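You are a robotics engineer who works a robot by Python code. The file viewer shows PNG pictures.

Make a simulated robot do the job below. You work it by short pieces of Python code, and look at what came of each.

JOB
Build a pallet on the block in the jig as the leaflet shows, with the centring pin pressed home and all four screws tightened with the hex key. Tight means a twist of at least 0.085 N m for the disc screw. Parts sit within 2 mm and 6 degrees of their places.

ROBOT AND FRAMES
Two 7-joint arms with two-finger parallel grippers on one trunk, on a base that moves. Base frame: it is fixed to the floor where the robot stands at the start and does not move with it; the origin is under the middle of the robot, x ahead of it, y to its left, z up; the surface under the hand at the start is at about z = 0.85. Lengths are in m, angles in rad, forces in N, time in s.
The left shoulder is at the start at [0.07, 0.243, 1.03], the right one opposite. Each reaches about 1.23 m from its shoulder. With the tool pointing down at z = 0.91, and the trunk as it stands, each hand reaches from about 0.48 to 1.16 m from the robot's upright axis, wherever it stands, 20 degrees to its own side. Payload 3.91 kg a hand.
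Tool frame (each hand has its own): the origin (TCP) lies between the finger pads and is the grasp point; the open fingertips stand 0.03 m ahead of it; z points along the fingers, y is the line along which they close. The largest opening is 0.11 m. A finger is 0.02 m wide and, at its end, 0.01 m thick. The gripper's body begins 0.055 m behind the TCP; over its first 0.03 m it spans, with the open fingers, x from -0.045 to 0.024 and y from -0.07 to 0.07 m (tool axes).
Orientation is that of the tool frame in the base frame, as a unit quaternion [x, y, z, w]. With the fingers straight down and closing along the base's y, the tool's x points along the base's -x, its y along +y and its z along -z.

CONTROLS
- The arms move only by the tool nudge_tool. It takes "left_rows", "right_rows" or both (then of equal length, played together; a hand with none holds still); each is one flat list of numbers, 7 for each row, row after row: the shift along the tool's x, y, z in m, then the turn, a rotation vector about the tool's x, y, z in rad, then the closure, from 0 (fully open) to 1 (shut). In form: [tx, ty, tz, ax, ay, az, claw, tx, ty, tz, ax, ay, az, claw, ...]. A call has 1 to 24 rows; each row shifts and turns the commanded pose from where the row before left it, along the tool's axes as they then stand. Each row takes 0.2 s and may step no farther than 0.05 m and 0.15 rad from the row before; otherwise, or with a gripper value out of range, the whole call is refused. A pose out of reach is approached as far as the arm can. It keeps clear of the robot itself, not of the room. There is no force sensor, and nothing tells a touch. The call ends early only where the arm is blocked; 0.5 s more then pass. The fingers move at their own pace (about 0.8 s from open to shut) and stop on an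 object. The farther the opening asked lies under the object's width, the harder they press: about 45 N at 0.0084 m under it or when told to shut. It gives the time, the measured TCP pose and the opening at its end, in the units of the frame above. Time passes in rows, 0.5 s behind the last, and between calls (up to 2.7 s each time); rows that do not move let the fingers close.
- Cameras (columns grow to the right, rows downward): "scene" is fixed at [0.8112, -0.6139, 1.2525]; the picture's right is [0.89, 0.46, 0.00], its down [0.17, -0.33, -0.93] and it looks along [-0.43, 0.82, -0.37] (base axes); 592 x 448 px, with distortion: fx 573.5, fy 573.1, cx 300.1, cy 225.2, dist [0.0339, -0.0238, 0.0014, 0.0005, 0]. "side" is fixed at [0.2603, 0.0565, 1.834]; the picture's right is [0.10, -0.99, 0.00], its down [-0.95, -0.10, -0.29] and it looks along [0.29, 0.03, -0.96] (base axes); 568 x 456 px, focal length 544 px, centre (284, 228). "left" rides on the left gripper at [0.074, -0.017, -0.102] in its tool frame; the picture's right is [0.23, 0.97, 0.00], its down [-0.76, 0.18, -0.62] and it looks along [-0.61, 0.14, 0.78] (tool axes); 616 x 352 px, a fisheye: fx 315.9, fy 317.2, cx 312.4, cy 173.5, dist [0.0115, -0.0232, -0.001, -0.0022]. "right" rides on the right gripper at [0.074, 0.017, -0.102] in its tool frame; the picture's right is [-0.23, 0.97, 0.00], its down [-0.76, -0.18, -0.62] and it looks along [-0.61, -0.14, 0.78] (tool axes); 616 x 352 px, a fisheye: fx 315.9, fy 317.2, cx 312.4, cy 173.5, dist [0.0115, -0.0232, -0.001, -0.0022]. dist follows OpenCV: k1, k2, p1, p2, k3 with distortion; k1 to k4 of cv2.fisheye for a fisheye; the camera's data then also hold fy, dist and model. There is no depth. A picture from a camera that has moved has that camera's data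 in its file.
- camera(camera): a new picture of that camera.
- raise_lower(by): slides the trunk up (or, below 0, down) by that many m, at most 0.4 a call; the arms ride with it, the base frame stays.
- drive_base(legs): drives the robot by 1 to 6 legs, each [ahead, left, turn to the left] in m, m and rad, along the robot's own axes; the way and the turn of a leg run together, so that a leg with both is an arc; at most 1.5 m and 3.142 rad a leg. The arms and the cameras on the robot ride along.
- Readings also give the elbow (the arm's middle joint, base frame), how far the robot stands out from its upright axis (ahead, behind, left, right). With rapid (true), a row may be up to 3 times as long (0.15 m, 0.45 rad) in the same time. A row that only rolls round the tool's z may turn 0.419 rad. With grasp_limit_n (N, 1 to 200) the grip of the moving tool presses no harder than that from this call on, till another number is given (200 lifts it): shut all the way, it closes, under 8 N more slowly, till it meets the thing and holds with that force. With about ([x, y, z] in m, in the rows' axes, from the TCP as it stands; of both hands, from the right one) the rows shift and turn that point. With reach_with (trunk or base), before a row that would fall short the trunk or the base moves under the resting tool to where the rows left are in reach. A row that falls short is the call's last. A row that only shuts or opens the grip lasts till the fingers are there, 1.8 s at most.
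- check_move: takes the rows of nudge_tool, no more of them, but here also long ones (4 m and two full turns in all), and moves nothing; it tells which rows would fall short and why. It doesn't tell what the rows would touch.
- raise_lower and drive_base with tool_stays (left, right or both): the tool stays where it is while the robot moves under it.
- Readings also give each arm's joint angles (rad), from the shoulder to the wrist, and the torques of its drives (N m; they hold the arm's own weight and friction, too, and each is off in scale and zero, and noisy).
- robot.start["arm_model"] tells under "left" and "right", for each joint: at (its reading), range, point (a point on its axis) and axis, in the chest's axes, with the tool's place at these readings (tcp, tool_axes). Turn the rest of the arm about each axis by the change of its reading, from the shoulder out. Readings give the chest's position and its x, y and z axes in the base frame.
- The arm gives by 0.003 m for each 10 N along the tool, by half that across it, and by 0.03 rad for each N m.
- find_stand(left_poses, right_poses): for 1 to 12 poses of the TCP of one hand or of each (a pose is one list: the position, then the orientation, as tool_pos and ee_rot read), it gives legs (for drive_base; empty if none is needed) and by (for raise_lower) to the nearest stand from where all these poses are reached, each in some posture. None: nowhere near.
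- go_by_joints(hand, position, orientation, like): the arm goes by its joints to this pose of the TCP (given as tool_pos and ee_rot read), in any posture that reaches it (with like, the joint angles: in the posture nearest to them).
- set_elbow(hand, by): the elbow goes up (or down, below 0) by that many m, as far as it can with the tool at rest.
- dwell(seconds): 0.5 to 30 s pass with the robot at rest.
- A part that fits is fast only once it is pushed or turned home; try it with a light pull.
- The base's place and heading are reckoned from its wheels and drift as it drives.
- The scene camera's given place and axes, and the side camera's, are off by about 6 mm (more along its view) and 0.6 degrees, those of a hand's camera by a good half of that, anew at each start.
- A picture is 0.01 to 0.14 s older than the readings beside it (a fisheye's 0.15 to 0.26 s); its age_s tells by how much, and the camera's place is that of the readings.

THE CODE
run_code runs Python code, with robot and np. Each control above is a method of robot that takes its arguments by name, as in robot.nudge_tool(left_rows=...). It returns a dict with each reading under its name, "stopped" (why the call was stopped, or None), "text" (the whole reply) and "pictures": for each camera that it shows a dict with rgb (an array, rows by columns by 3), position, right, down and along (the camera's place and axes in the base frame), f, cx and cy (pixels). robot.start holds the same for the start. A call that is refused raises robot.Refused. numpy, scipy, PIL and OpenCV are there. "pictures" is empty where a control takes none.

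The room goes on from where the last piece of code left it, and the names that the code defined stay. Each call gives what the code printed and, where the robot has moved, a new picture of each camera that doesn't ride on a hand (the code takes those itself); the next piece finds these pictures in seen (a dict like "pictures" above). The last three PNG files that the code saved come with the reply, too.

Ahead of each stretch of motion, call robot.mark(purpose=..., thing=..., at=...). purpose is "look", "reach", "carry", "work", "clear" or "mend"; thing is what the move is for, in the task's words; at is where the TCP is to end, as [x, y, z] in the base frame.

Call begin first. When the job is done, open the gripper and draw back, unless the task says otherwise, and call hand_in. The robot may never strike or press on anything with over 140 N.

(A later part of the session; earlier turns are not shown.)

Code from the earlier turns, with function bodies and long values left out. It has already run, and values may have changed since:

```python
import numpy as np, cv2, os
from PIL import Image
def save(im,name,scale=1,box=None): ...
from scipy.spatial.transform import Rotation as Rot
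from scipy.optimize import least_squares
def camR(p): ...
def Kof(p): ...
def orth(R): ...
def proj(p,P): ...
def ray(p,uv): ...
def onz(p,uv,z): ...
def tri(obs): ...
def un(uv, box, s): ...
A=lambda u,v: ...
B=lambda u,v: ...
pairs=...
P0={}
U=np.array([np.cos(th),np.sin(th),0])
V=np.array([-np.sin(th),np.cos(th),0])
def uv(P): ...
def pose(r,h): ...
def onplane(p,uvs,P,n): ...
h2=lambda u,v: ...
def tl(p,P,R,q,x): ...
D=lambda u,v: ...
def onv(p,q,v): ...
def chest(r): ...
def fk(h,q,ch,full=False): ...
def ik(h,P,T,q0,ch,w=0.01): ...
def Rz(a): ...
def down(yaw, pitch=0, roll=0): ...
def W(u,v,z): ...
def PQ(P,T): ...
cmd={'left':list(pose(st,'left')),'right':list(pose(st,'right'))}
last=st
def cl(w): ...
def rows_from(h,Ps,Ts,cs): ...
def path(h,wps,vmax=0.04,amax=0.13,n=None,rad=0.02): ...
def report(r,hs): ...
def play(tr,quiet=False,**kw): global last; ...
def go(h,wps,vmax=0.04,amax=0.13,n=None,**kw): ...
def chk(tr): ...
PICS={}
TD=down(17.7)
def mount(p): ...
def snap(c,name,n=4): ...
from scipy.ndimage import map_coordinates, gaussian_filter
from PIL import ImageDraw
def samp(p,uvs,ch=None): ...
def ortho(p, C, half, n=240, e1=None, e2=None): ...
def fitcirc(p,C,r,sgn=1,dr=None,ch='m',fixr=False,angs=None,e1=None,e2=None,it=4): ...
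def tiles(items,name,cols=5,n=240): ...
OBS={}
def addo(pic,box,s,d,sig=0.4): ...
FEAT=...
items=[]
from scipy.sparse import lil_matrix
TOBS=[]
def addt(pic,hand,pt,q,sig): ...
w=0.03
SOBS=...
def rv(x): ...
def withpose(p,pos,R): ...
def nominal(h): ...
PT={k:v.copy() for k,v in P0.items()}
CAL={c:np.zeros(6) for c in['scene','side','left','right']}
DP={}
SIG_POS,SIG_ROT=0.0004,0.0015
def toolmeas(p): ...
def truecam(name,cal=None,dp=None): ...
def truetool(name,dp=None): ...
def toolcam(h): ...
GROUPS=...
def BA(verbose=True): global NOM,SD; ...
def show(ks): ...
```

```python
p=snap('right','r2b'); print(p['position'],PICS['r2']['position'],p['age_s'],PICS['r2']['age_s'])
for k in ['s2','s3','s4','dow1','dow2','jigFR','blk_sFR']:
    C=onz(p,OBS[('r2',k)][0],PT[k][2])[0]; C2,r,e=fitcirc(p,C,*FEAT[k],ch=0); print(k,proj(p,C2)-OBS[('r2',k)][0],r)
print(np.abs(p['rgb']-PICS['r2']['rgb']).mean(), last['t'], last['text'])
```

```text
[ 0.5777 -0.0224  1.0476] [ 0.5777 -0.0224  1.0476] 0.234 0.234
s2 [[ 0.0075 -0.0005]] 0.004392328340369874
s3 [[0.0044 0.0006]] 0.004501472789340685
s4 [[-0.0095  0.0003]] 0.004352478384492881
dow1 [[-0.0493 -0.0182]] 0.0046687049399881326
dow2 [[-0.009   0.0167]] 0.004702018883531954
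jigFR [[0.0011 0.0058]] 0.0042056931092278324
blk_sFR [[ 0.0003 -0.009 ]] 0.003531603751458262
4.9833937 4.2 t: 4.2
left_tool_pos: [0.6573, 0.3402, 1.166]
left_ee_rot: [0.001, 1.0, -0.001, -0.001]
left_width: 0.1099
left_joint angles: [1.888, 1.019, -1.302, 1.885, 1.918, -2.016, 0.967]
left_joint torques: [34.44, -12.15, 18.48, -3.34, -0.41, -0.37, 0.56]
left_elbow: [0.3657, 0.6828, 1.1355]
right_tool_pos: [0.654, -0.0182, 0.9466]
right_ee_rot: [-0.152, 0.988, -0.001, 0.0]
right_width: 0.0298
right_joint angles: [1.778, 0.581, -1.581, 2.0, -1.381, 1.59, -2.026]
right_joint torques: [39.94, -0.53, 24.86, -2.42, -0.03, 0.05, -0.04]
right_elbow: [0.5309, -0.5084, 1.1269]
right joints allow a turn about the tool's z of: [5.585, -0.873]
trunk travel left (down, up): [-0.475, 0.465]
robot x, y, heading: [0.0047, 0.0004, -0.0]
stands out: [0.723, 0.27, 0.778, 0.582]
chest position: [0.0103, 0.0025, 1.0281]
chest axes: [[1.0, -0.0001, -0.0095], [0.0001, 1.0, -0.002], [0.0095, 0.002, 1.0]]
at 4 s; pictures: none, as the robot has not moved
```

```python
def dwell(s=0.5):
    global last
    last=robot.dwell(seconds=s); return last
dwell(0.5); report(last,['right'])
p=snap('right','r2b'); print(p['position'],PICS['r2']['position'],p['age_s'],PICS['r2']['age_s'])
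for k in ['s2','s3','s4','dow1','dow2','jigFR','blk_sFR']:
    C=onz(p,OBS[('r2',k)][0],PT[k][2])[0]; C2,r,e=fitcirc(p,C,*FEAT[k],ch=0); print(k,proj(p,C2)-OBS[('r2',k)][0],r)
```

```text
right uvz [ 0.6174 -0.2159  0.9466] err mm [-0.1 -0.9  1.6] rot err deg [-0.1  -0.13 -0.21] w 0.0298 q [ 1.78  0.58 -1.58  2.   -1.38  1.59 -2.03] tq [41.05, -1.0, 24.85, -2.4, 0.08, 0.04, -0.06]
[ 0.5774 -0.0223  1.0475] [ 0.5777 -0.0224  1.0476] 0.209 0.234
s2 [[-2.328  -2.5003]] 0.004495521949523281
s3 [[-3.4318 -1.7277]] 0.00459610829960111
s4 [[-3.9376 -0.7618]] 0.004433476806963067
dow1 [[-0.4534 -1.2199]] 0.004867883149525611
dow2 [[-1.7837 -0.7338]] 0.0045514044906532596
jigFR [[ 3.2281 -1.5886]] 0.004246172900781263
blk_sFR [[ 3.3858 -0.8319]] 0.003695239511324768
at 5 s; pictures: scene, side
```

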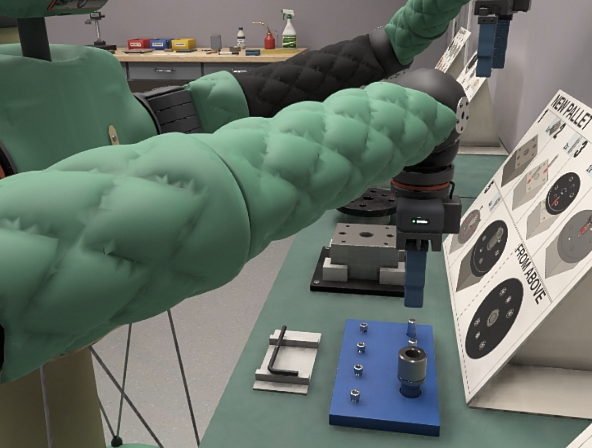

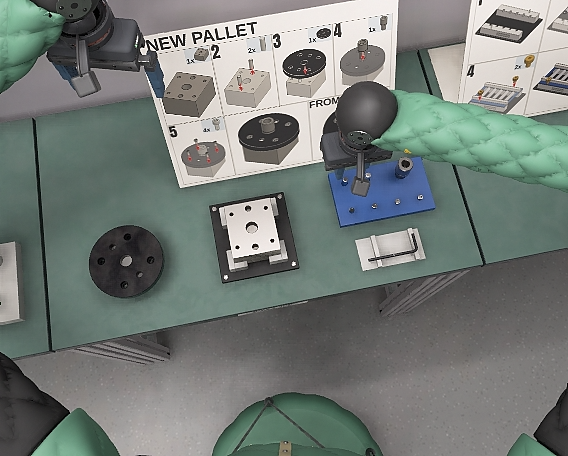

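```python
import inspect
LOOSE={'r1':15,'r2':15}
def visible(p,X,m=6):
    q=proj(p,X)[0]; H,Wd=p['rgb'].shape[:2]
    return m<q[0]<Wd-m and m<q[1]<H-m and (X-p['position'])@p['along']>0
def auto(name,ks,maxd=3,emax=0.22,out='a.png',pre=True,chn=0):
    """fit known circle features in a picture and add them as observations"""
    p=truecam(name); it=[]
    for k in ks:
        if not visible(p,PT[k]): continue
        C,r,e=fitcirc(p,PT[k],*FEAT[k],ch=chn); C,r,e=fitcirc(p,C,*FEAT[k],ch=chn); d=np.linalg.norm(proj(p,C)-proj(p,PT[k]))
        ok=d<maxd and e<emax and abs(r/FEAT[k][0]-1)<0.15
        if ok: OBS[(name,k)]=(proj(p,C)[0],0.15 if k[:3] in('blk','dsc') else 0.3 if k!='pin' else 0.5)
        it.append((p,C,FEAT[k][0]*2,[r],'%s%s r%.2f e%.2f d%.1f'%('' if ok else 'X ',k,r*1e3,e,d)))
    if out and it: tiles(it,out,6,180)
    return it
def BA(verbose=True):
    global NOM,SD
    NOM={h:nominal(h) for h in['left','right']}
    for p in PICS.values(): p.pop('_tm',None)
    pts=sorted({k for _,k in OBS}); cams=list(CAL); pn=sorted({a for a,_ in OBS}|{s[1] for s in SOBS}); hp=[a for a in PICS if a in pn and PICS[a]['cam'] in('left','right')]
    x0=np.concatenate([PT[k] for k in pts]+[CAL[c] for c in cams]+[DP.get(a,np.zeros(6)) for a in hp])
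    ip={k:3*i for i,k in enumerate(pts)}; o=3*len(pts); ic={c:o+6*i for i,c in enumerate(cams)}; o+=24; ih={a:o+6*i for i,a in enumerate(hp)}
    by={}
    for (a,k),(q,s) in OBS.items(): by.setdefault(a,[]).append((k,q,s))
    blocks=[]
    def gcam(x,a):
        c=PICS[a]['cam']; return truecam(a,x[ic[c]:ic[c]+6],x[ih[a]:ih[a]+6] if a in ih else None)
    R6=lambda i:list(range(i,i+6))
    for a,L in by.items():
        idx=np.array([[ip[k]+j for j in range(3)] for k,_,_ in L]); Q=np.array([q for _,q,_ in L]); Sg=np.array([s for *_,s in L])[:,None]
        dep=[R6(ic[PICS[a]['cam']])+(R6(ih[a]) if a in ih else [])+list(i) for i in idx for _ in(0,1)]
        blocks.append((lambda x,a=a,idx=idx,Q=Q,Sg=Sg:((proj(gcam(x,a),x[idx])-Q)/Sg).ravel(),dep,[(a,k) for k,_,_ in L for _ in(0,1)]))
    for h in['left','right']:
        L=[t for t in TOBS if t[1]==h]; X=np.array([t[2] for t in L]); Q=np.array([t[3] for t in L]); Sg=np.array([t[4] for t in L])[:,None]
        def f(x,h=h,X=X,Q=Q,Sg=Sg):
            m,M=NOM[h]; c=x[ic[h]:ic[h]+6]; return ((proj(withpose(PICS[h+'0'],m+c[:3],rv(c[3:])@M),X)-Q)/Sg).ravel()
        blocks.append((f,[R6(ic[h])]*(2*len(L)),[('T',t[0],str(t[2])) for t in L for _ in(0,1)]))
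    for (a,b,X,q,sg) in SOBS:
        def f(x,a=a,b=b,X=X,q=q,sg=sg):
            P,T=truetool(b,x[ih[b]:ih[b]+6]); return (proj(gcam(x,a),P+T@X)[0]-q)/sg
        blocks.append((f,[R6(ic[PICS[a]['cam']])+R6(ih[b])+(R6(ih[a]) if a in ih else [])]*2,[('S',a,b)]*2))
    for c in cams:
        sg=np.r_[[.006]*3,[.008]*3] if c in('scene','side') else np.r_[[.004]*3,[.005]*3]
        blocks.append((lambda x,c=c,sg=sg:x[ic[c]:ic[c]+6]/sg,[[i] for i in R6(ic[c])],[('prior',c)]*6))
    for a in hp:
        sg=np.r_[[SIG_POS]*3,[SIG_ROT]*3]*LOOSE.get(a,1)
        blocks.append((lambda x,a=a,sg=sg:x[ih[a]:ih[a]+6]/sg,[[i] for i in R6(ih[a])],[('pose',a)]*6))
    for gi,g in enumerate(GROUPS):
        g=[k for k in g if k in ip]
        if len(g)<2: continue
        iz=[ip[k]+2 for k in g]; sg=0.00005 if g[0][:3] in('blk','dis','dsc') else 0.0002
        blocks.append((lambda x,iz=iz,sg=sg:(x[iz]-x[iz].mean())/sg,[iz]*len(iz),[('flat',k) for k in g]))
    for k in pts:
        blocks.append((lambda x,k=k,X=PT[k].copy():(x[ip[k]:ip[k]+3]-X)/0.03,[[ip[k]+j] for j in range(3)],[('pt',k)]*3))
    dep=[d for b in blocks for d in b[1]]; lab=[l for b in blocks for l in b[2]]
    sp=lil_matrix((len(dep),len(x0)),dtype=int)
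    for i,d in enumerate(dep): sp[i,d]=1
    F=lambda x:np.concatenate([b[0](x) for b in blocks])
    from scipy.optimize._numdiff import approx_derivative
    x=x0.copy(); fixed=np.array([l[0] in('prior','pt','flat','pose','T') for l in lab])
    for it in range(8):
        r=F(x); J=approx_derivative(F,x,abs_step=1e-6,method='2-point',sparsity=sp).toarray()
        wt=np.where(fixed,1,(1+(r/2.5)**2)**-0.5) if it>0 else np.ones(len(r))
        Jw=J*wt[:,None]; H=Jw.T@Jw; dx=-np.linalg.solve(H,Jw.T@(r*wt)); x=x+dx
        if it>1 and np.abs(dx).max()<5e-6: break
    r=F(x); sd=np.sqrt(np.diag(np.linalg.inv(H)))
    for k in pts: PT[k]=x[ip[k]:ip[k]+3]
    for c in cams: CAL[c]=x[ic[c]:ic[c]+6]
    for a in hp: DP[a]=x[ih[a]:ih[a]+6]
    SD={k:sd[ip[k]:ip[k]+3] for k in pts}
    print('rms %.2f'%np.sqrt(np.mean(r**2)),'n',len(r),'outliers',[(l,round(float(v),1)) for l,v in zip(lab,r) if abs(v)>3])
    if verbose:
        for c in cams: print(c,np.round(CAL[c]*1e3,1),'+-',np.round(sd[ic[c]:ic[c]+6]*1e3,1))
    for a in hp[-(8 if verbose else 2):]: print(a,np.round(DP[a]*1e3,2))
for k in ['s2','s3','s4','dow1','dow2','jigFR','blk_sFR','pin']:
    C=onz(p,OBS[('r2',k)][0],PT[k][2])[0]
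    for i in range(2): C,r,e=fitcirc(p,C,*FEAT[k],ch=0)
    OBS[('r2b',k)]=(proj(p,C)[0],OBS[('r2',k)][1])
snap('scene','sc2b')
SOBS[0]=('sc2','r2b')+SOBS[0][2:]
BA(); show(sorted(PT))
for t in TOBS: print(t[0],t[2],t[3].round(1),(proj(toolcam(t[1]),t[2])[0]-t[3]).round(1))
save(PICS['sc2b']['rgb'],'c.png',10,(380,240,460,345))
```

```text
rms 0.51 n 348 outliers []
scene [ -2.8   3.3  -4.3  -8.1   8.4 -12.9] +- [1.3 1.5 1.1 1.4 2.  1.8]
side [ 0.7 -2.3 -6.8  4.9  3.3 -1. ] +- [3.7 4.1 3.1 3.9 3.9 2.3]
left [ 0.1  0.3  0.6 -1.1 -0.4  2.2] +- [0.8 0.9 0.8 4.6 4.9 3.9]
right [-1.5 -2.3  3.3 -1.9  2.5  1.9] +- [0.5 0.4 0.4 2.3 2.6 2.2]
left0 [ 0.07  0.01 -0.03  0.03 -0.03  0.06]
right0 [ 0.2   0.26 -0.08  0.95 -0.4   0.35]
r1 [-0.69 -0.21 -2.27 -1.13  0.47  2.41]
r2 [-2.53 -0.31  3.79 -1.6   3.01  0.54]
r2b [-0.25 -0.26  0.16 -0.71  0.54 -0.1 ]
blk_c [552.63 -24.3  914.76] +- [0.63 0.84 0.72]
blk_dfar [588.33 -24.63 914.77] +- [0.6  0.88 0.72]
blk_dnear [516.73 -24.15 914.76] +- [0.78 0.97 0.72]
blk_sFL [583.7    6.31 914.76] +- [0.65 1.   0.72]
blk_sFR [583.17 -55.43 914.76] +- [0.54 0.77 0.72]
blk_sNL [522.16   6.48 914.76] +- [0.81 1.04 0.72]
blk_sNR [521.49 -55.02 914.76] +- [0.74 0.92 0.72]
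disc_c [545.03 203.57 894.62] +- [1.13 1.67 1.29]
dow1 [ 618.11 -212.73  883.41] +- [0.48 0.45 0.68]
dow2 [ 618.04 -256.27  883.32] +- [0.5  0.45 0.67]
jigFL [620.01  38.15 861.26] +- [0.82 1.2  0.89]
jigFR [618.55 -87.32 861.33] +- [0.57 0.73 0.88]
jigNL [486.66  39.03 861.21] +- [0.93 1.13 0.9 ]
jigNR [485.53 -85.73 861.33] +- [0.77 0.89 0.89]
keyshort [ 494.74 -312.02  865.75] +- [0.66 0.79 0.89]
keytip [ 463.3  -219.97  865.94] +- [0.7  0.81 0.93]
pin [ 615.21 -321.68  910.23] +- [0.53 0.54 0.61]
s1 [ 560.64 -212.22  873.  ] +- [0.51 0.53 0.68]
s2 [ 560.11 -255.64  872.99] +- [0.48 0.47 0.68]
s3 [ 559.59 -299.16  872.99] +- [0.5  0.53 0.67]
s4 [ 559.23 -342.68  872.91] +- [0.54 0.62 0.67]
trayFL [ 644.27 -187.44  863.31] +- [0.63 0.84 0.72]
trayFR [ 642.02 -369.07  863.31] +- [0.66 0.65 0.71]
trayNL [ 537.26 -186.23  863.17] +- [0.55 0.58 0.72]
trayNR [ 536.18 -367.98  863.1 ] +- [0.6  0.69 0.71]
r2 [0.0095 0.015  0.0297] [344.  102.4] [-1.7  0.7]
r2 [ 0.0095 -0.015   0.0297] [275.8 116.8] [ 2.  -0.1]
r2 [-0.0095 -0.015   0.0297] [287.6 151. ] [ 1.4 -0.9]
right0 [0.0095 0.055  0.0297] [431.2  87.2] [-2.7  0.5]
right0 [-0.0095  0.055   0.0297] [430.8 123.2] [-0.7  0.2]
right0 [ 0.0095 -0.055   0.0297] [200.2 136.8] [ 0.6 -1.3]
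right0 [-0.0095 -0.055   0.0297] [214.8 163.8] [0.9 1.8]
left0 [ 0.0095 -0.055   0.0297] [199.2  88.8] [ 0.3 -0.8]
left0 [-0.0095 -0.055   0.0297] [198.2 122.2] [-0.3  1. ]
left0 [0.0095 0.055  0.0297] [424.2 134.8] [-0.3 -0. ]
left0 [-0.0095  0.055   0.0297] [409.2 163.8] [0.1 0.7]
at 5 s; pictures: c.png
```

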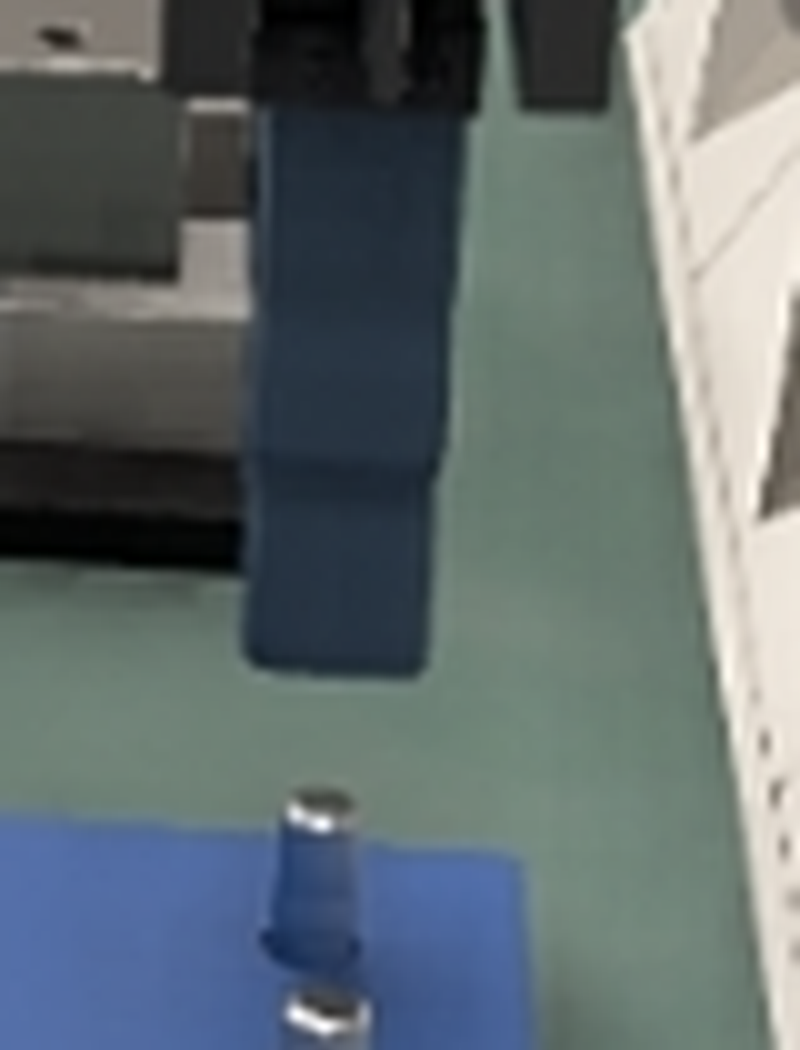

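```python
for i,t in enumerate(TOBS):
    X=t[2].copy(); X[1]+=np.sign(X[1])*0.0006; TOBS[i]=(t[0],t[1],X,t[3],t[4])
BA(); show(['dow1','dow2','blk_c'])
def hold(tr,k=1):
    return {h:tuple(np.concatenate([x,np.repeat(x[-1:],k,0)]) for x in t) for h,t in tr.items()}
def go(h,wps,vmax=0.04,amax=0.13,n=None,settle=2,**kw):
    tr={h:path(h,wps,vmax,amax,n)}
    return play(hold(tr,settle) if settle else tr,**kw)
def bias(h):
    P,T=pose(last,h); return P-cmd[h][0], T@cmd[h][1].T
def mark(pu,th,at): robot.mark(purpose=pu,thing=th,at=[float(x) for x in at])
g=PT['dow1'].copy(); g[2]=0.905
mark('reach','first dowel',g)
b,_=bias('right')
r=go('right',[(g-b,TD,cl(0.022))],vmax=0.02)
p=snap('right','r3'); snap('scene','sc3')
print(uv(toolmeas(p)[0]),uv(g))
auto('r3',list(FEAT),out='a.png')
save(p['rgb'],'b.png',8,(240,70,390,200))
save(PICS['sc3']['rgb'],'c.png',10,(380,270,460,355))
```

```text
rms 0.43 n 348 outliers []
scene [ -2.4   2.8  -4.5  -7.6   9.8 -12.7] +- [1.2 1.5 1.1 1.4 2.  1.8]
side [-0.  -1.5 -5.3  4.2  3.3 -1.3] +- [3.7 4.1 3.1 3.9 3.9 2.3]
left [ 0.8  0.1 -0.7 -1.1 -0.3  2.1] +- [0.8 0.9 0.8 4.6 4.9 3.9]
right [-1.  -2.1  2.5 -0.7  1.9  2.4] +- [0.5 0.4 0.4 2.3 2.6 2.2]
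left0 [ 0.07  0.02  0.04 -0.03 -0.03  0.06]
right0 [ 0.2   0.23 -0.03  0.79 -0.37  0.32]
r1 [-0.74 -0.23 -2.36 -0.71  1.02  2.55]
r2 [-2.48 -0.35  3.6  -1.09  3.39  0.8 ]
r2b [-0.25 -0.25  0.02 -0.65  0.43 -0.03]
dow1 [ 617.87 -212.75  883.69] +- [0.48 0.45 0.66]
dow2 [ 617.81 -256.4   883.61] +- [0.5  0.45 0.65]
blk_c [552.26 -24.06 915.16] +- [0.63 0.84 0.71]
right uvz [ 0.6162 -0.2126  0.9042] err mm [-1.8 -0.8  0.8] rot err deg [-0.06 -0.36 -0.21] w 0.0223 q [ 1.74  0.58 -1.62  2.02 -1.44  1.55 -2.01] tq [41.16, -0.91, 25.55, -1.24, 0.16, 0.09, -0.23]
[[ 0.6173 -0.2125  0.9046]] [[ 0.6179 -0.2127  0.905 ]]
at 6 s; pictures: scene, side, a.png, b.png, c.png
```

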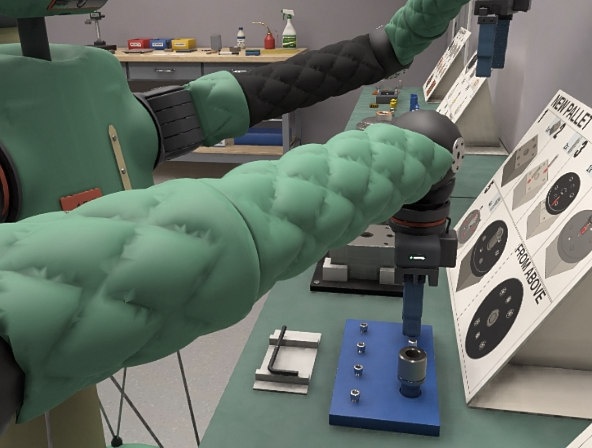

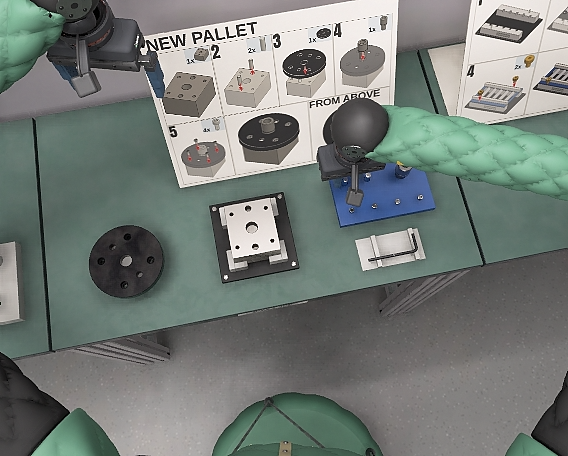

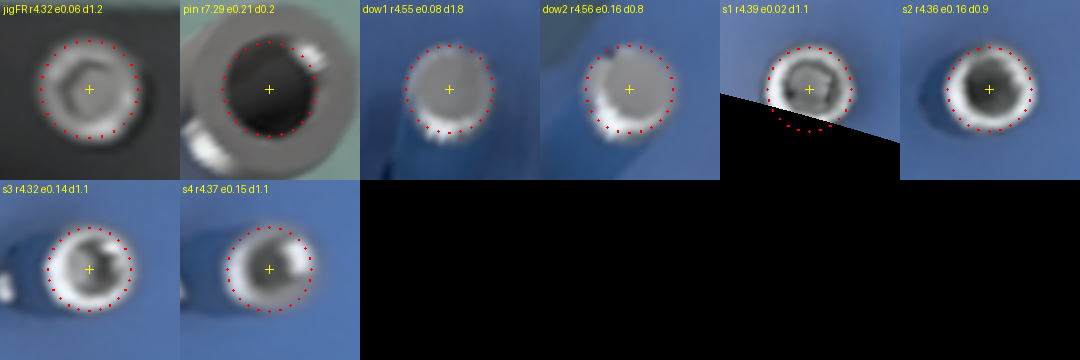

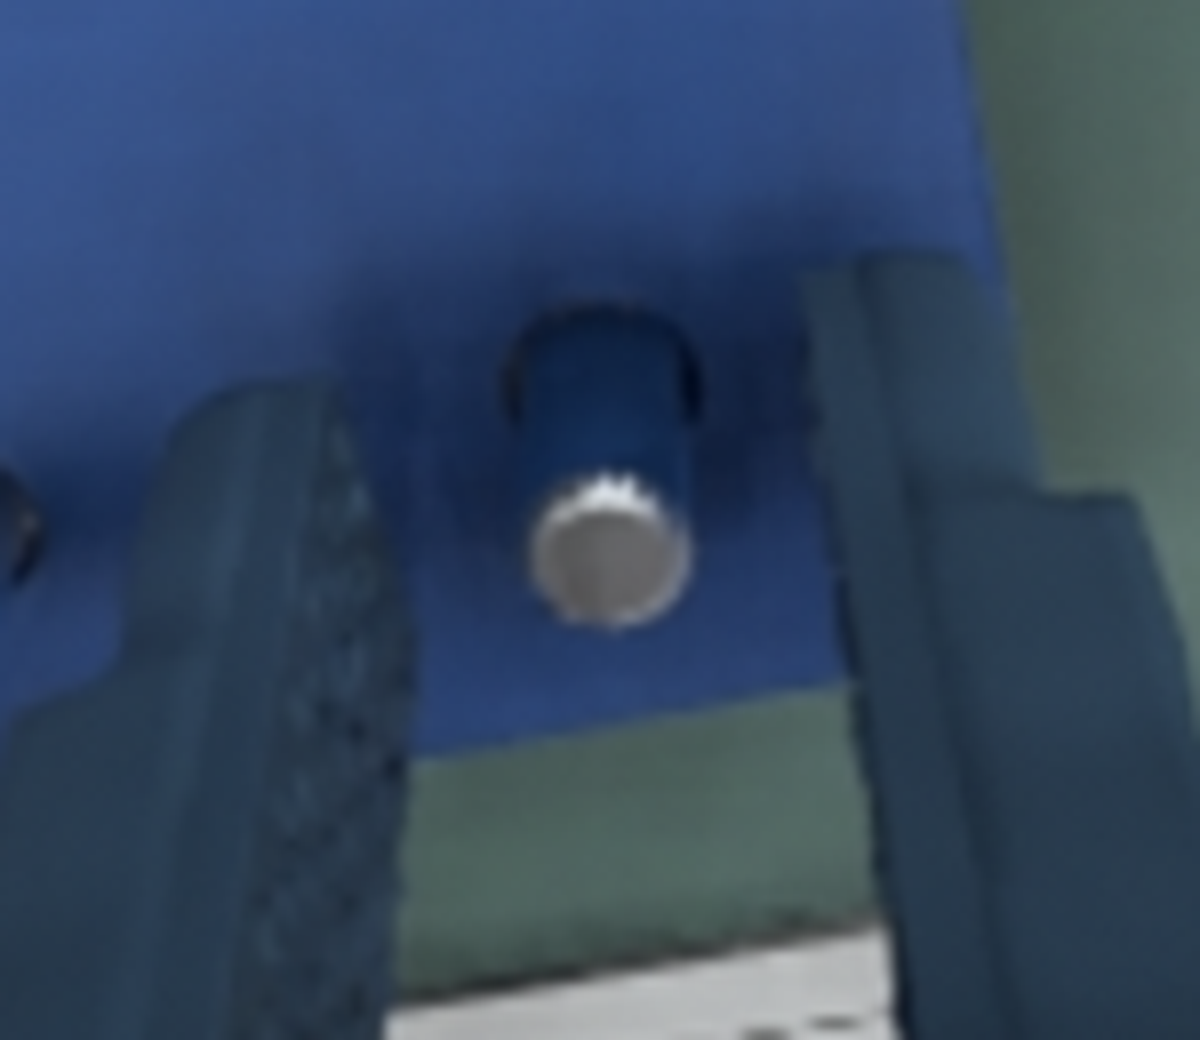

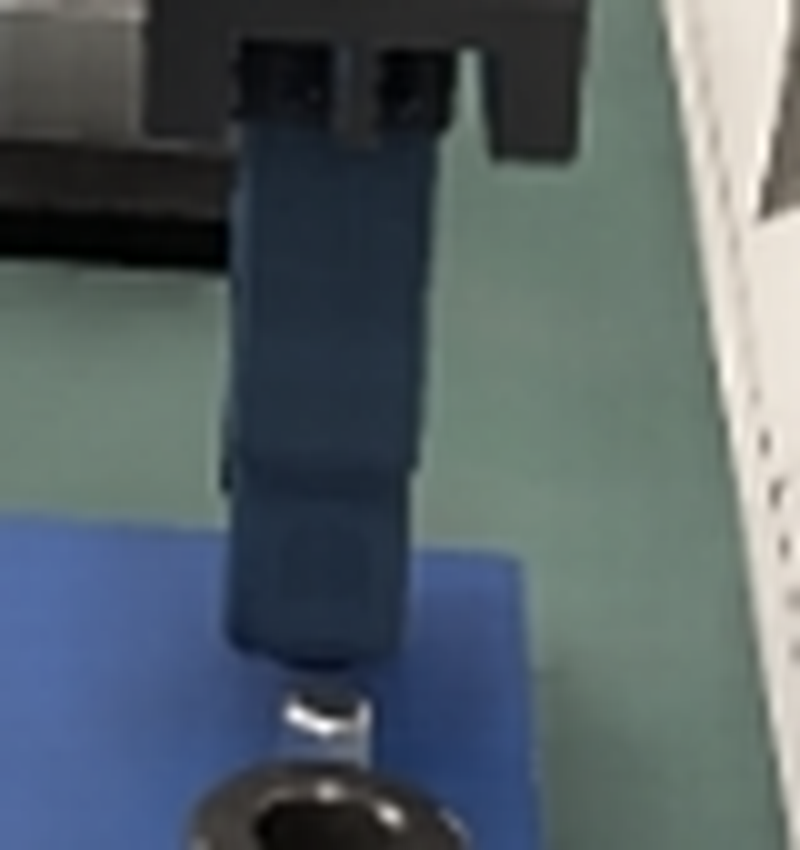

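```python
OBS.pop(('r3','s1'),None)
addt('r3','right',(0.0095,.01115+.0006,0.0297),un((803,274),(240,70),8),0.8)
addt('r3','right',(0.0095,-.01115-.0006,0.0297),un((338,377),(240,70),8),0.8)
SOBS.append(('sc3','r3',np.array([0,-.0111-0.008,0.03]),np.array(un((315,657),(380,270),10)),0.5))
BA(); show(['dow1','dow2','blk_dfar'])
def cmp(name):
    p=PICS[name]; P,T=truetool(name); m,M=NOM[p['cam']]; T2=orth(camR(p))@M.T; P2=p['position']-T2@m
    print(name,'true',uv(P)[0]*1e3,'read',(uv(p['tool'][0])-uv(P))[0]*1e3,'cam',(uv(P2)-uv(P))[0]*1e3,'cmd',(uv(p['cmd'][0])-uv(P))[0]*1e3)
for a in['r2b','r3']: cmp(a)
def grip(h,c,n=1,**kw):
    return play({h:(np.array([cmd[h][0]]*n),np.array([cmd[h][1]]*n),np.array([c]*n))},**kw)
r=grip('right',1.0,grasp_limit_n=25)
p=snap('right','r4'); save(p['rgb'],'b.png',8,(240,70,390,200))
```

```text
rms 0.58 n 374 outliers [(('T', 'r3', '[0.0095 0.0118 0.0297]'), -5.5), (('T', 'r3', '[ 0.0095 -0.0118  0.0297]'), 4.0)]
scene [ -3.    2.9  -4.6  -7.7   9.2 -13.3] +- [1.2 1.3 1.  1.4 1.8 1.8]
side [ 0.1 -2.1 -6.   5.   3.2 -1.7] +- [3.7 4.1 3.  3.9 3.9 2.3]
left [ 0.8  0.1 -0.7 -1.1 -0.3  2.1] +- [0.8 0.9 0.8 4.6 4.9 3.9]
right [-0.7 -2.3  3.  -1.   2.2  2.1] +- [0.4 0.4 0.4 2.  2.4 2. ]
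left0 [ 0.07  0.01  0.    0.   -0.03  0.06]
right0 [ 0.2   0.27 -0.07  1.06 -0.48  0.32]
r1 [-0.78 -0.09 -2.34  0.24 -0.24  1.85]
r2 [-2.49 -0.17  3.75 -0.16  2.01 -0.01]
r2b [-0.17 -0.06  0.11  0.13  0.33 -0.59]
r3 [-0.07 -0.22 -0.   -1.17  0.18  0.59]
dow1 [ 617.88 -212.65  883.62] +- [0.38 0.33 0.52]
dow2 [ 617.7  -256.31  883.51] +- [0.4  0.34 0.51]
blk_dfar [588.11 -24.42 914.93] +- [0.52 0.77 0.59]
r2b true [ 616.9996 -215.6793  946.6604] read [ 0.3779 -0.2454 -0.0604] cam [-0.0157  0.2605 -0.1586] cmd [ 0.5004  0.6793 -1.6604]
r3 true [ 616.9816 -212.7005  904.4839] read [-0.7534  0.0817 -0.2839] cam [1.026  0.2923 0.293 ] cmd [ 1.0102  0.8762 -1.0839]
right uvz [ 0.6162 -0.2124  0.9043] err mm [-1.8 -0.6  0.9] rot err deg [ 0.13 -0.1  -0.21] w 0.0085 q [ 1.74  0.58 -1.62  2.01 -1.44  1.55 -2.01] tq [40.39, -1.27, 25.05, -2.04, -0.05, 0.05, -0.18]
at 7 s; pictures: scene, side, b.png
```

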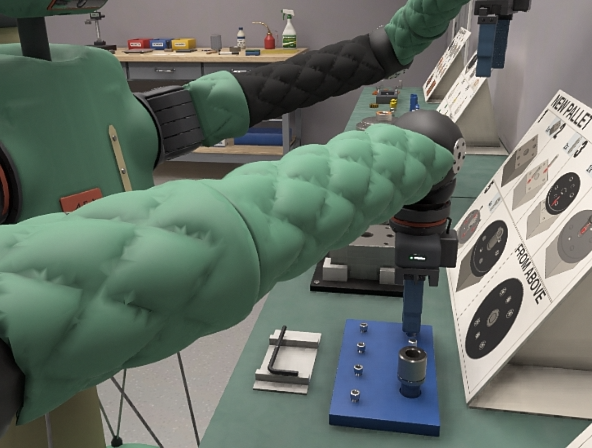

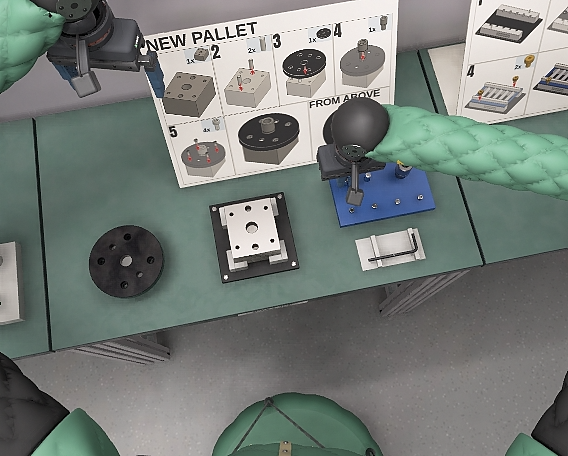

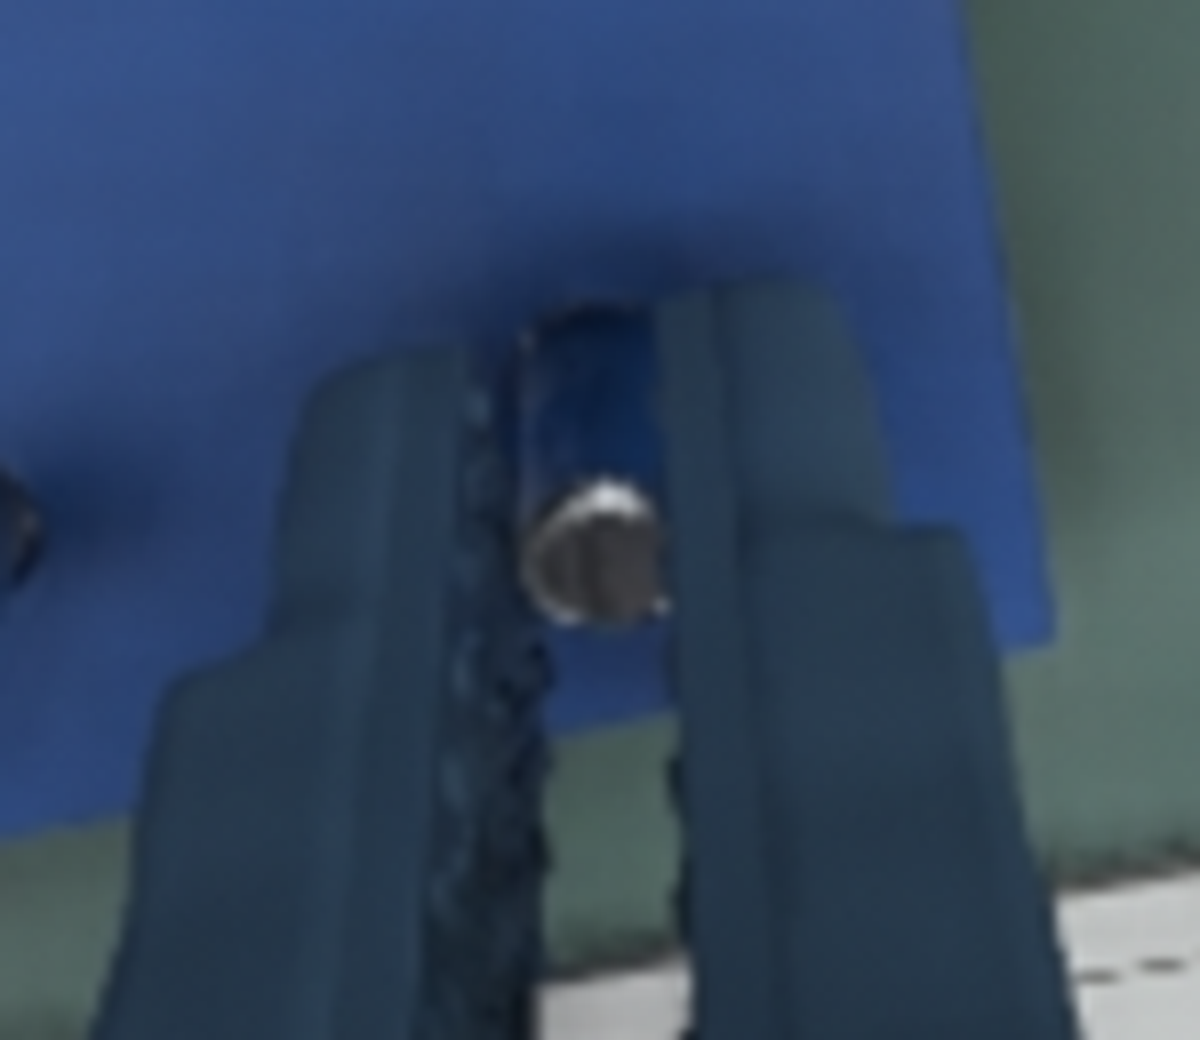

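```python
TOBS[:]=[t for t in TOBS if t[0]!='r3']
P,T=cmd['right']
H=PT['blk_dfar']; tg=H+np.array([0,0,0.066])
mark('carry','first dowel',H+np.array([0,0,0.034]))
r=go('right',[(P+[0,0,0.03],None),(P+[0,0,0.075]+0.02*V,None),(tg+[0,0,0.014]-0.04*V,None),(tg,None)],vmax=0.035)
p=snap('right','r5'); snap('scene','sc5')
auto('r5',[k for k in FEAT if k!='dow1'],out='a.png')
save(p['rgb'],'b.png',8,(240,40,390,180))
save(PICS['sc5']['rgb'],'c.png',10,(325,170,425,270))
```

```text
right uvz [ 0.5888 -0.0257  0.9842] err mm [ 0.7 -1.3  3.3] rot err deg [ 0.11  0.02 -0.21] w 0.0085 q [ 1.84  0.27 -1.54  1.96 -1.3   1.56 -1.76] tq [40.3, 1.47, 25.41, -3.72, 0.0, 0.09, -0.13]
at 10 s; pictures: scene, side, a.png, b.png, c.png
```

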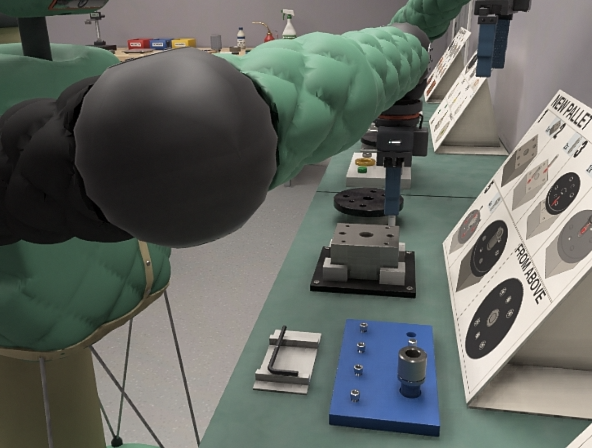

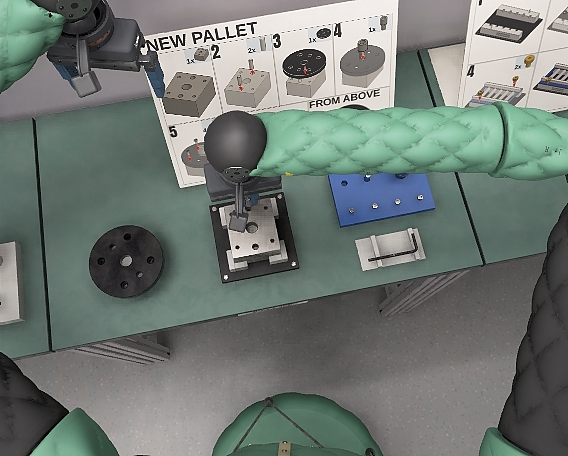

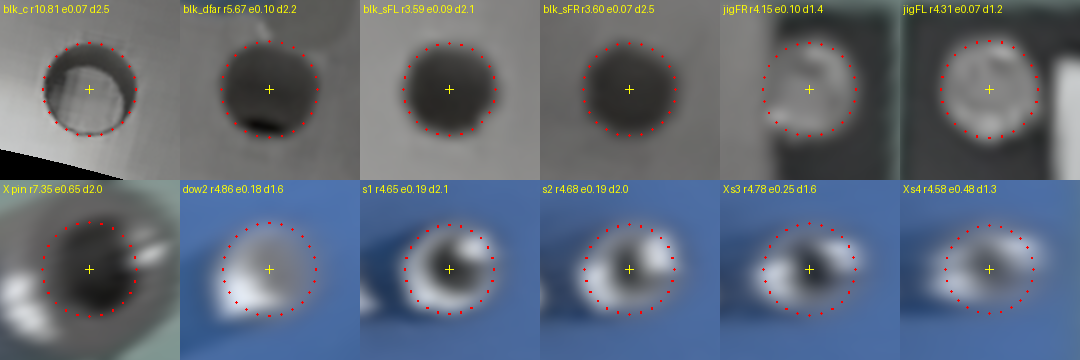

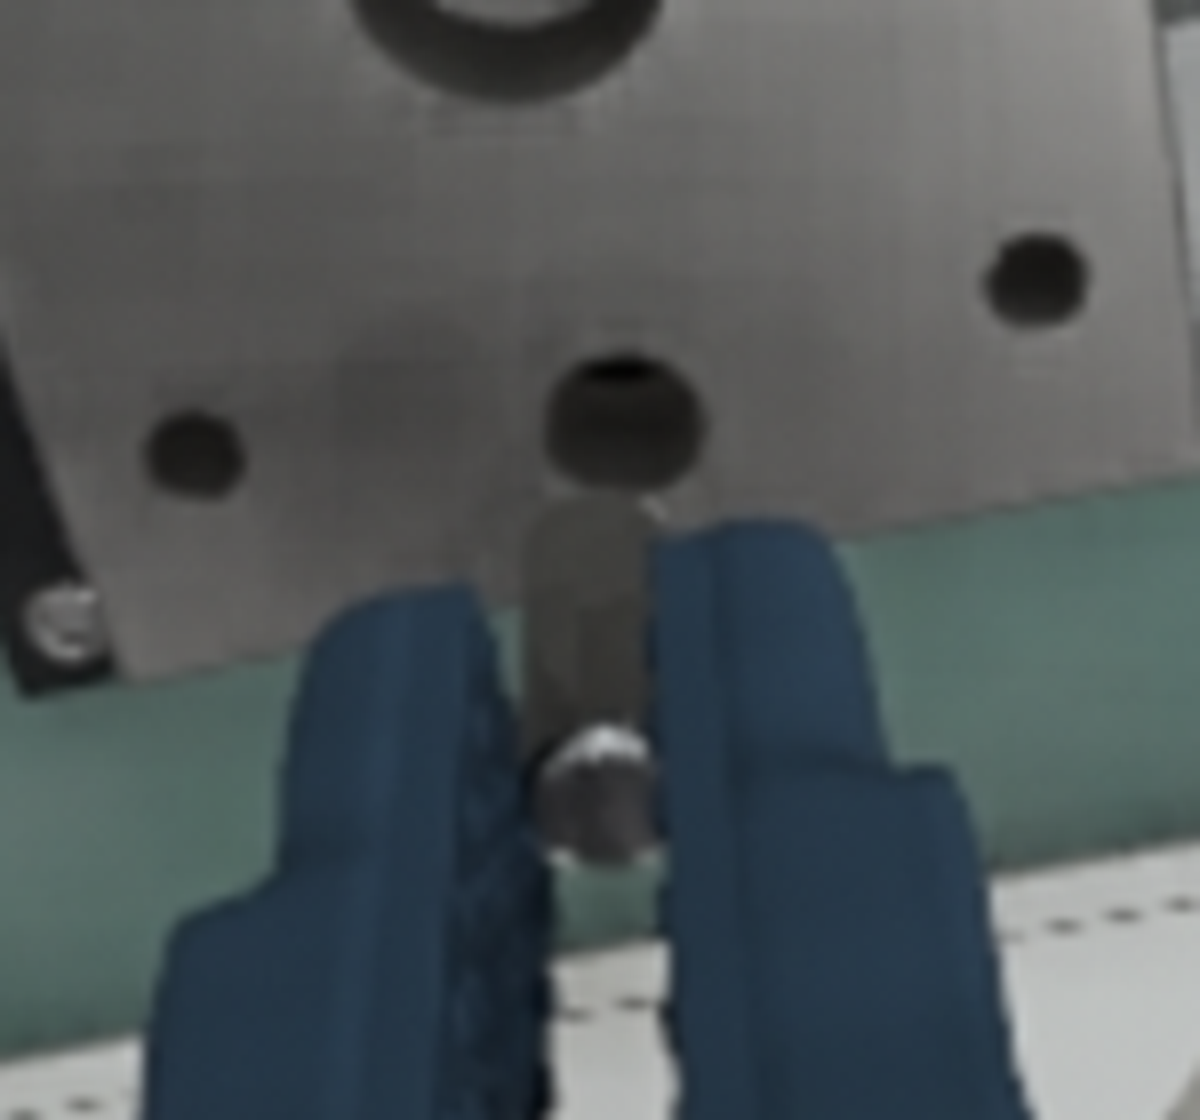

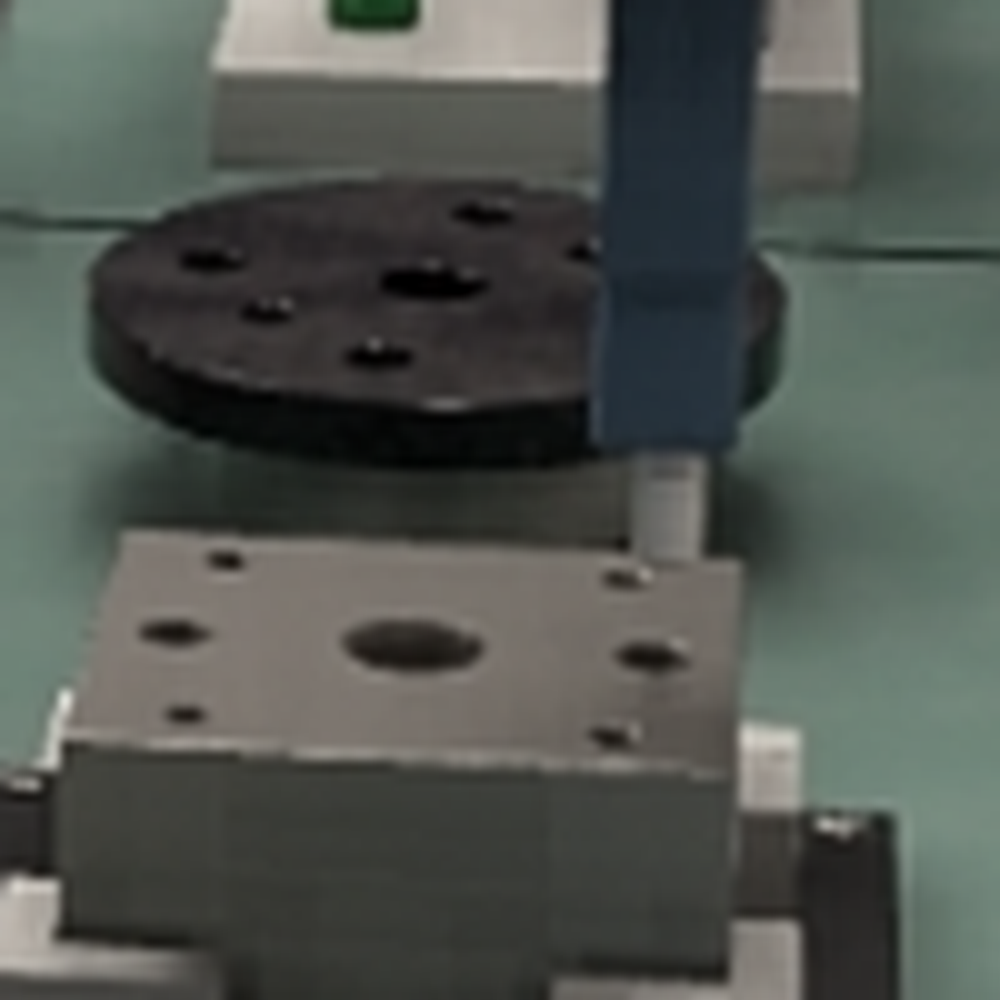

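```python
OBS.pop(('r5','jigFR'),None); OBS.pop(('r5','dow2'),None)
FEAT.update(blk_c=(.0107,1),blk_dfar=(.0055,1),blk_dnear=(.0055,1),jigFR=(.0042,-1),jigFL=(.0042,-1),jigNR=(.0042,-1),jigNL=(.0042,-1))
for k in['s1','s2','s3','s4','dow1','dow2']: FEAT[k]=(.0045,-1)
addt('r5','right',(0.0095,.00425+.0007,0.0297),un((648,541),(240,40),8),0.8)
addt('r5','right',(0.0095,-.00425-.0007,0.0297),un((474,580),(240,40),8),0.8)
SOBS.append(('sc5','r5',np.array([0,-.00425-0.008,0.03]),np.array(un((663,451),(325,170),10)),0.4))
BA(); show(['dow1','dow2','blk_dfar','blk_dnear']); cmp('r5'); cmp('r3')
def circ(C,r,R=np.eye(3),n=36):
    a=np.linspace(0,2*np.pi,n,endpoint=False); return C+r*(np.cos(a)[:,None]*R[:,0]+np.sin(a)[:,None]*R[:,1])
def overlay(p,sets,box,s,name,gam=1.0,rad=1.3):
    a=np.clip(np.asarray(p['rgb'],float),0,255); a=255*(a/255)**gam
    im=Image.fromarray(a.astype(np.uint8)).crop(box); im=im.resize((im.width*s,im.height*s),Image.LANCZOS); d=ImageDraw.Draw(im)
    cols=[(255,0,0),(255,255,0),(0,255,255),(0,255,0),(255,0,255),(255,128,0)]
    for i,X in enumerate(sets):
        for q in proj(p,X):
            x,y=(q[0]-box[0]+.5)*s-.5,(q[1]-box[1]+.5)*s-.5; d.ellipse([x-rad,y-rad,x+rad,y+rad],fill=cols[i%6])
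    if name: im.save(name)
    return im
P3,T3=truetool('r3'); dtop=(PT['dow1']-P3)@T3; print('dowel top in tool at pick',dtop*1e3)
dtop[1]=0
P5,T5=truetool('r5'); dax=T3.T@np.array([0,0,-1.]); dax[1]=0; print(dax)
sets=[circ(P5+T5@dtop,.0045,T5),circ(P5+T5@(dtop+dax*.012),.005,T5),circ(P5+T5@(dtop+dax*.029),.005,T5),circ(PT['blk_dfar'],.0055)]
overlay(truecam('r5'),sets,(285,75,345,160),14,'a.png',0.7)
overlay(truecam('sc5'),sets,(370,200,410,245),22,'b.png',0.7)
print('bottom - hole',(uv(P5+T5@(dtop+dax*.029))-uv(PT['blk_dfar']))*1e3)
```

```text
rms 0.46 n 396 outliers []
scene [ -3.3   1.8  -4.6  -7.1  10.4 -14.7] +- [1.1 1.2 1.  1.3 1.8 1.5]
side [-0.6  0.1 -4.1  3.8  3.1 -3.8] +- [3.6 3.8 2.4 3.7 3.8 2. ]
left [ 0.8  0.1 -0.7 -1.1 -0.3  2.1] +- [0.8 0.9 0.8 4.6 4.9 3.9]
right [-0.4 -1.8  2.3  1.3  2.   4.3] +- [0.4 0.3 0.4 1.6 2.2 1.7]
left0 [ 0.18  0.04  0.11 -0.08 -0.07  0.16]
right0 [ 0.18  0.3   0.02  1.2  -0.57  0.22]
r1 [-0.95  0.38 -2.2   0.43 -0.17  1.24]
r2 [-2.4   0.02  3.67  0.67  2.48 -0.06]
r2b [-0.11  0.16  0.06  0.65  0.41 -0.78]
r3 [-0.01 -0.05 -0.21 -0.51  0.13  0.42]
r5 [-0.21 -0.45  0.05 -1.43 -0.04  0.07]
dow1 [ 618.  -212.4  883.7] +- [0.35 0.3  0.48]
dow2 [ 617.76 -256.24  883.6 ] +- [0.38 0.33 0.47]
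blk_dfar [588.52 -23.85 915.15] +- [0.37 0.37 0.43]
blk_dnear [516.65 -23.16 915.14] +- [0.6  0.7  0.43]
r5 true [588.4112 -25.7877 984.0316] read [0.4357 0.0399 0.1684] cam [ 0.2429  0.6964 -0.2759] cmd [-0.3057  1.365  -3.0977]
r3 true [ 617.0606 -212.614   904.3517] read [-0.8324 -0.0048 -0.1517] cam [0.8794 0.1034 0.5635] cmd [ 0.9313  0.7897 -0.9517]
dowel top in tool at pick [-0.8239  0.2705 20.6542]
[0.0058 0.     1.    ]
bottom - hole [[ 0.4973 -1.9156 19.2267]]
at 10 s; pictures: a.png, b.png
```

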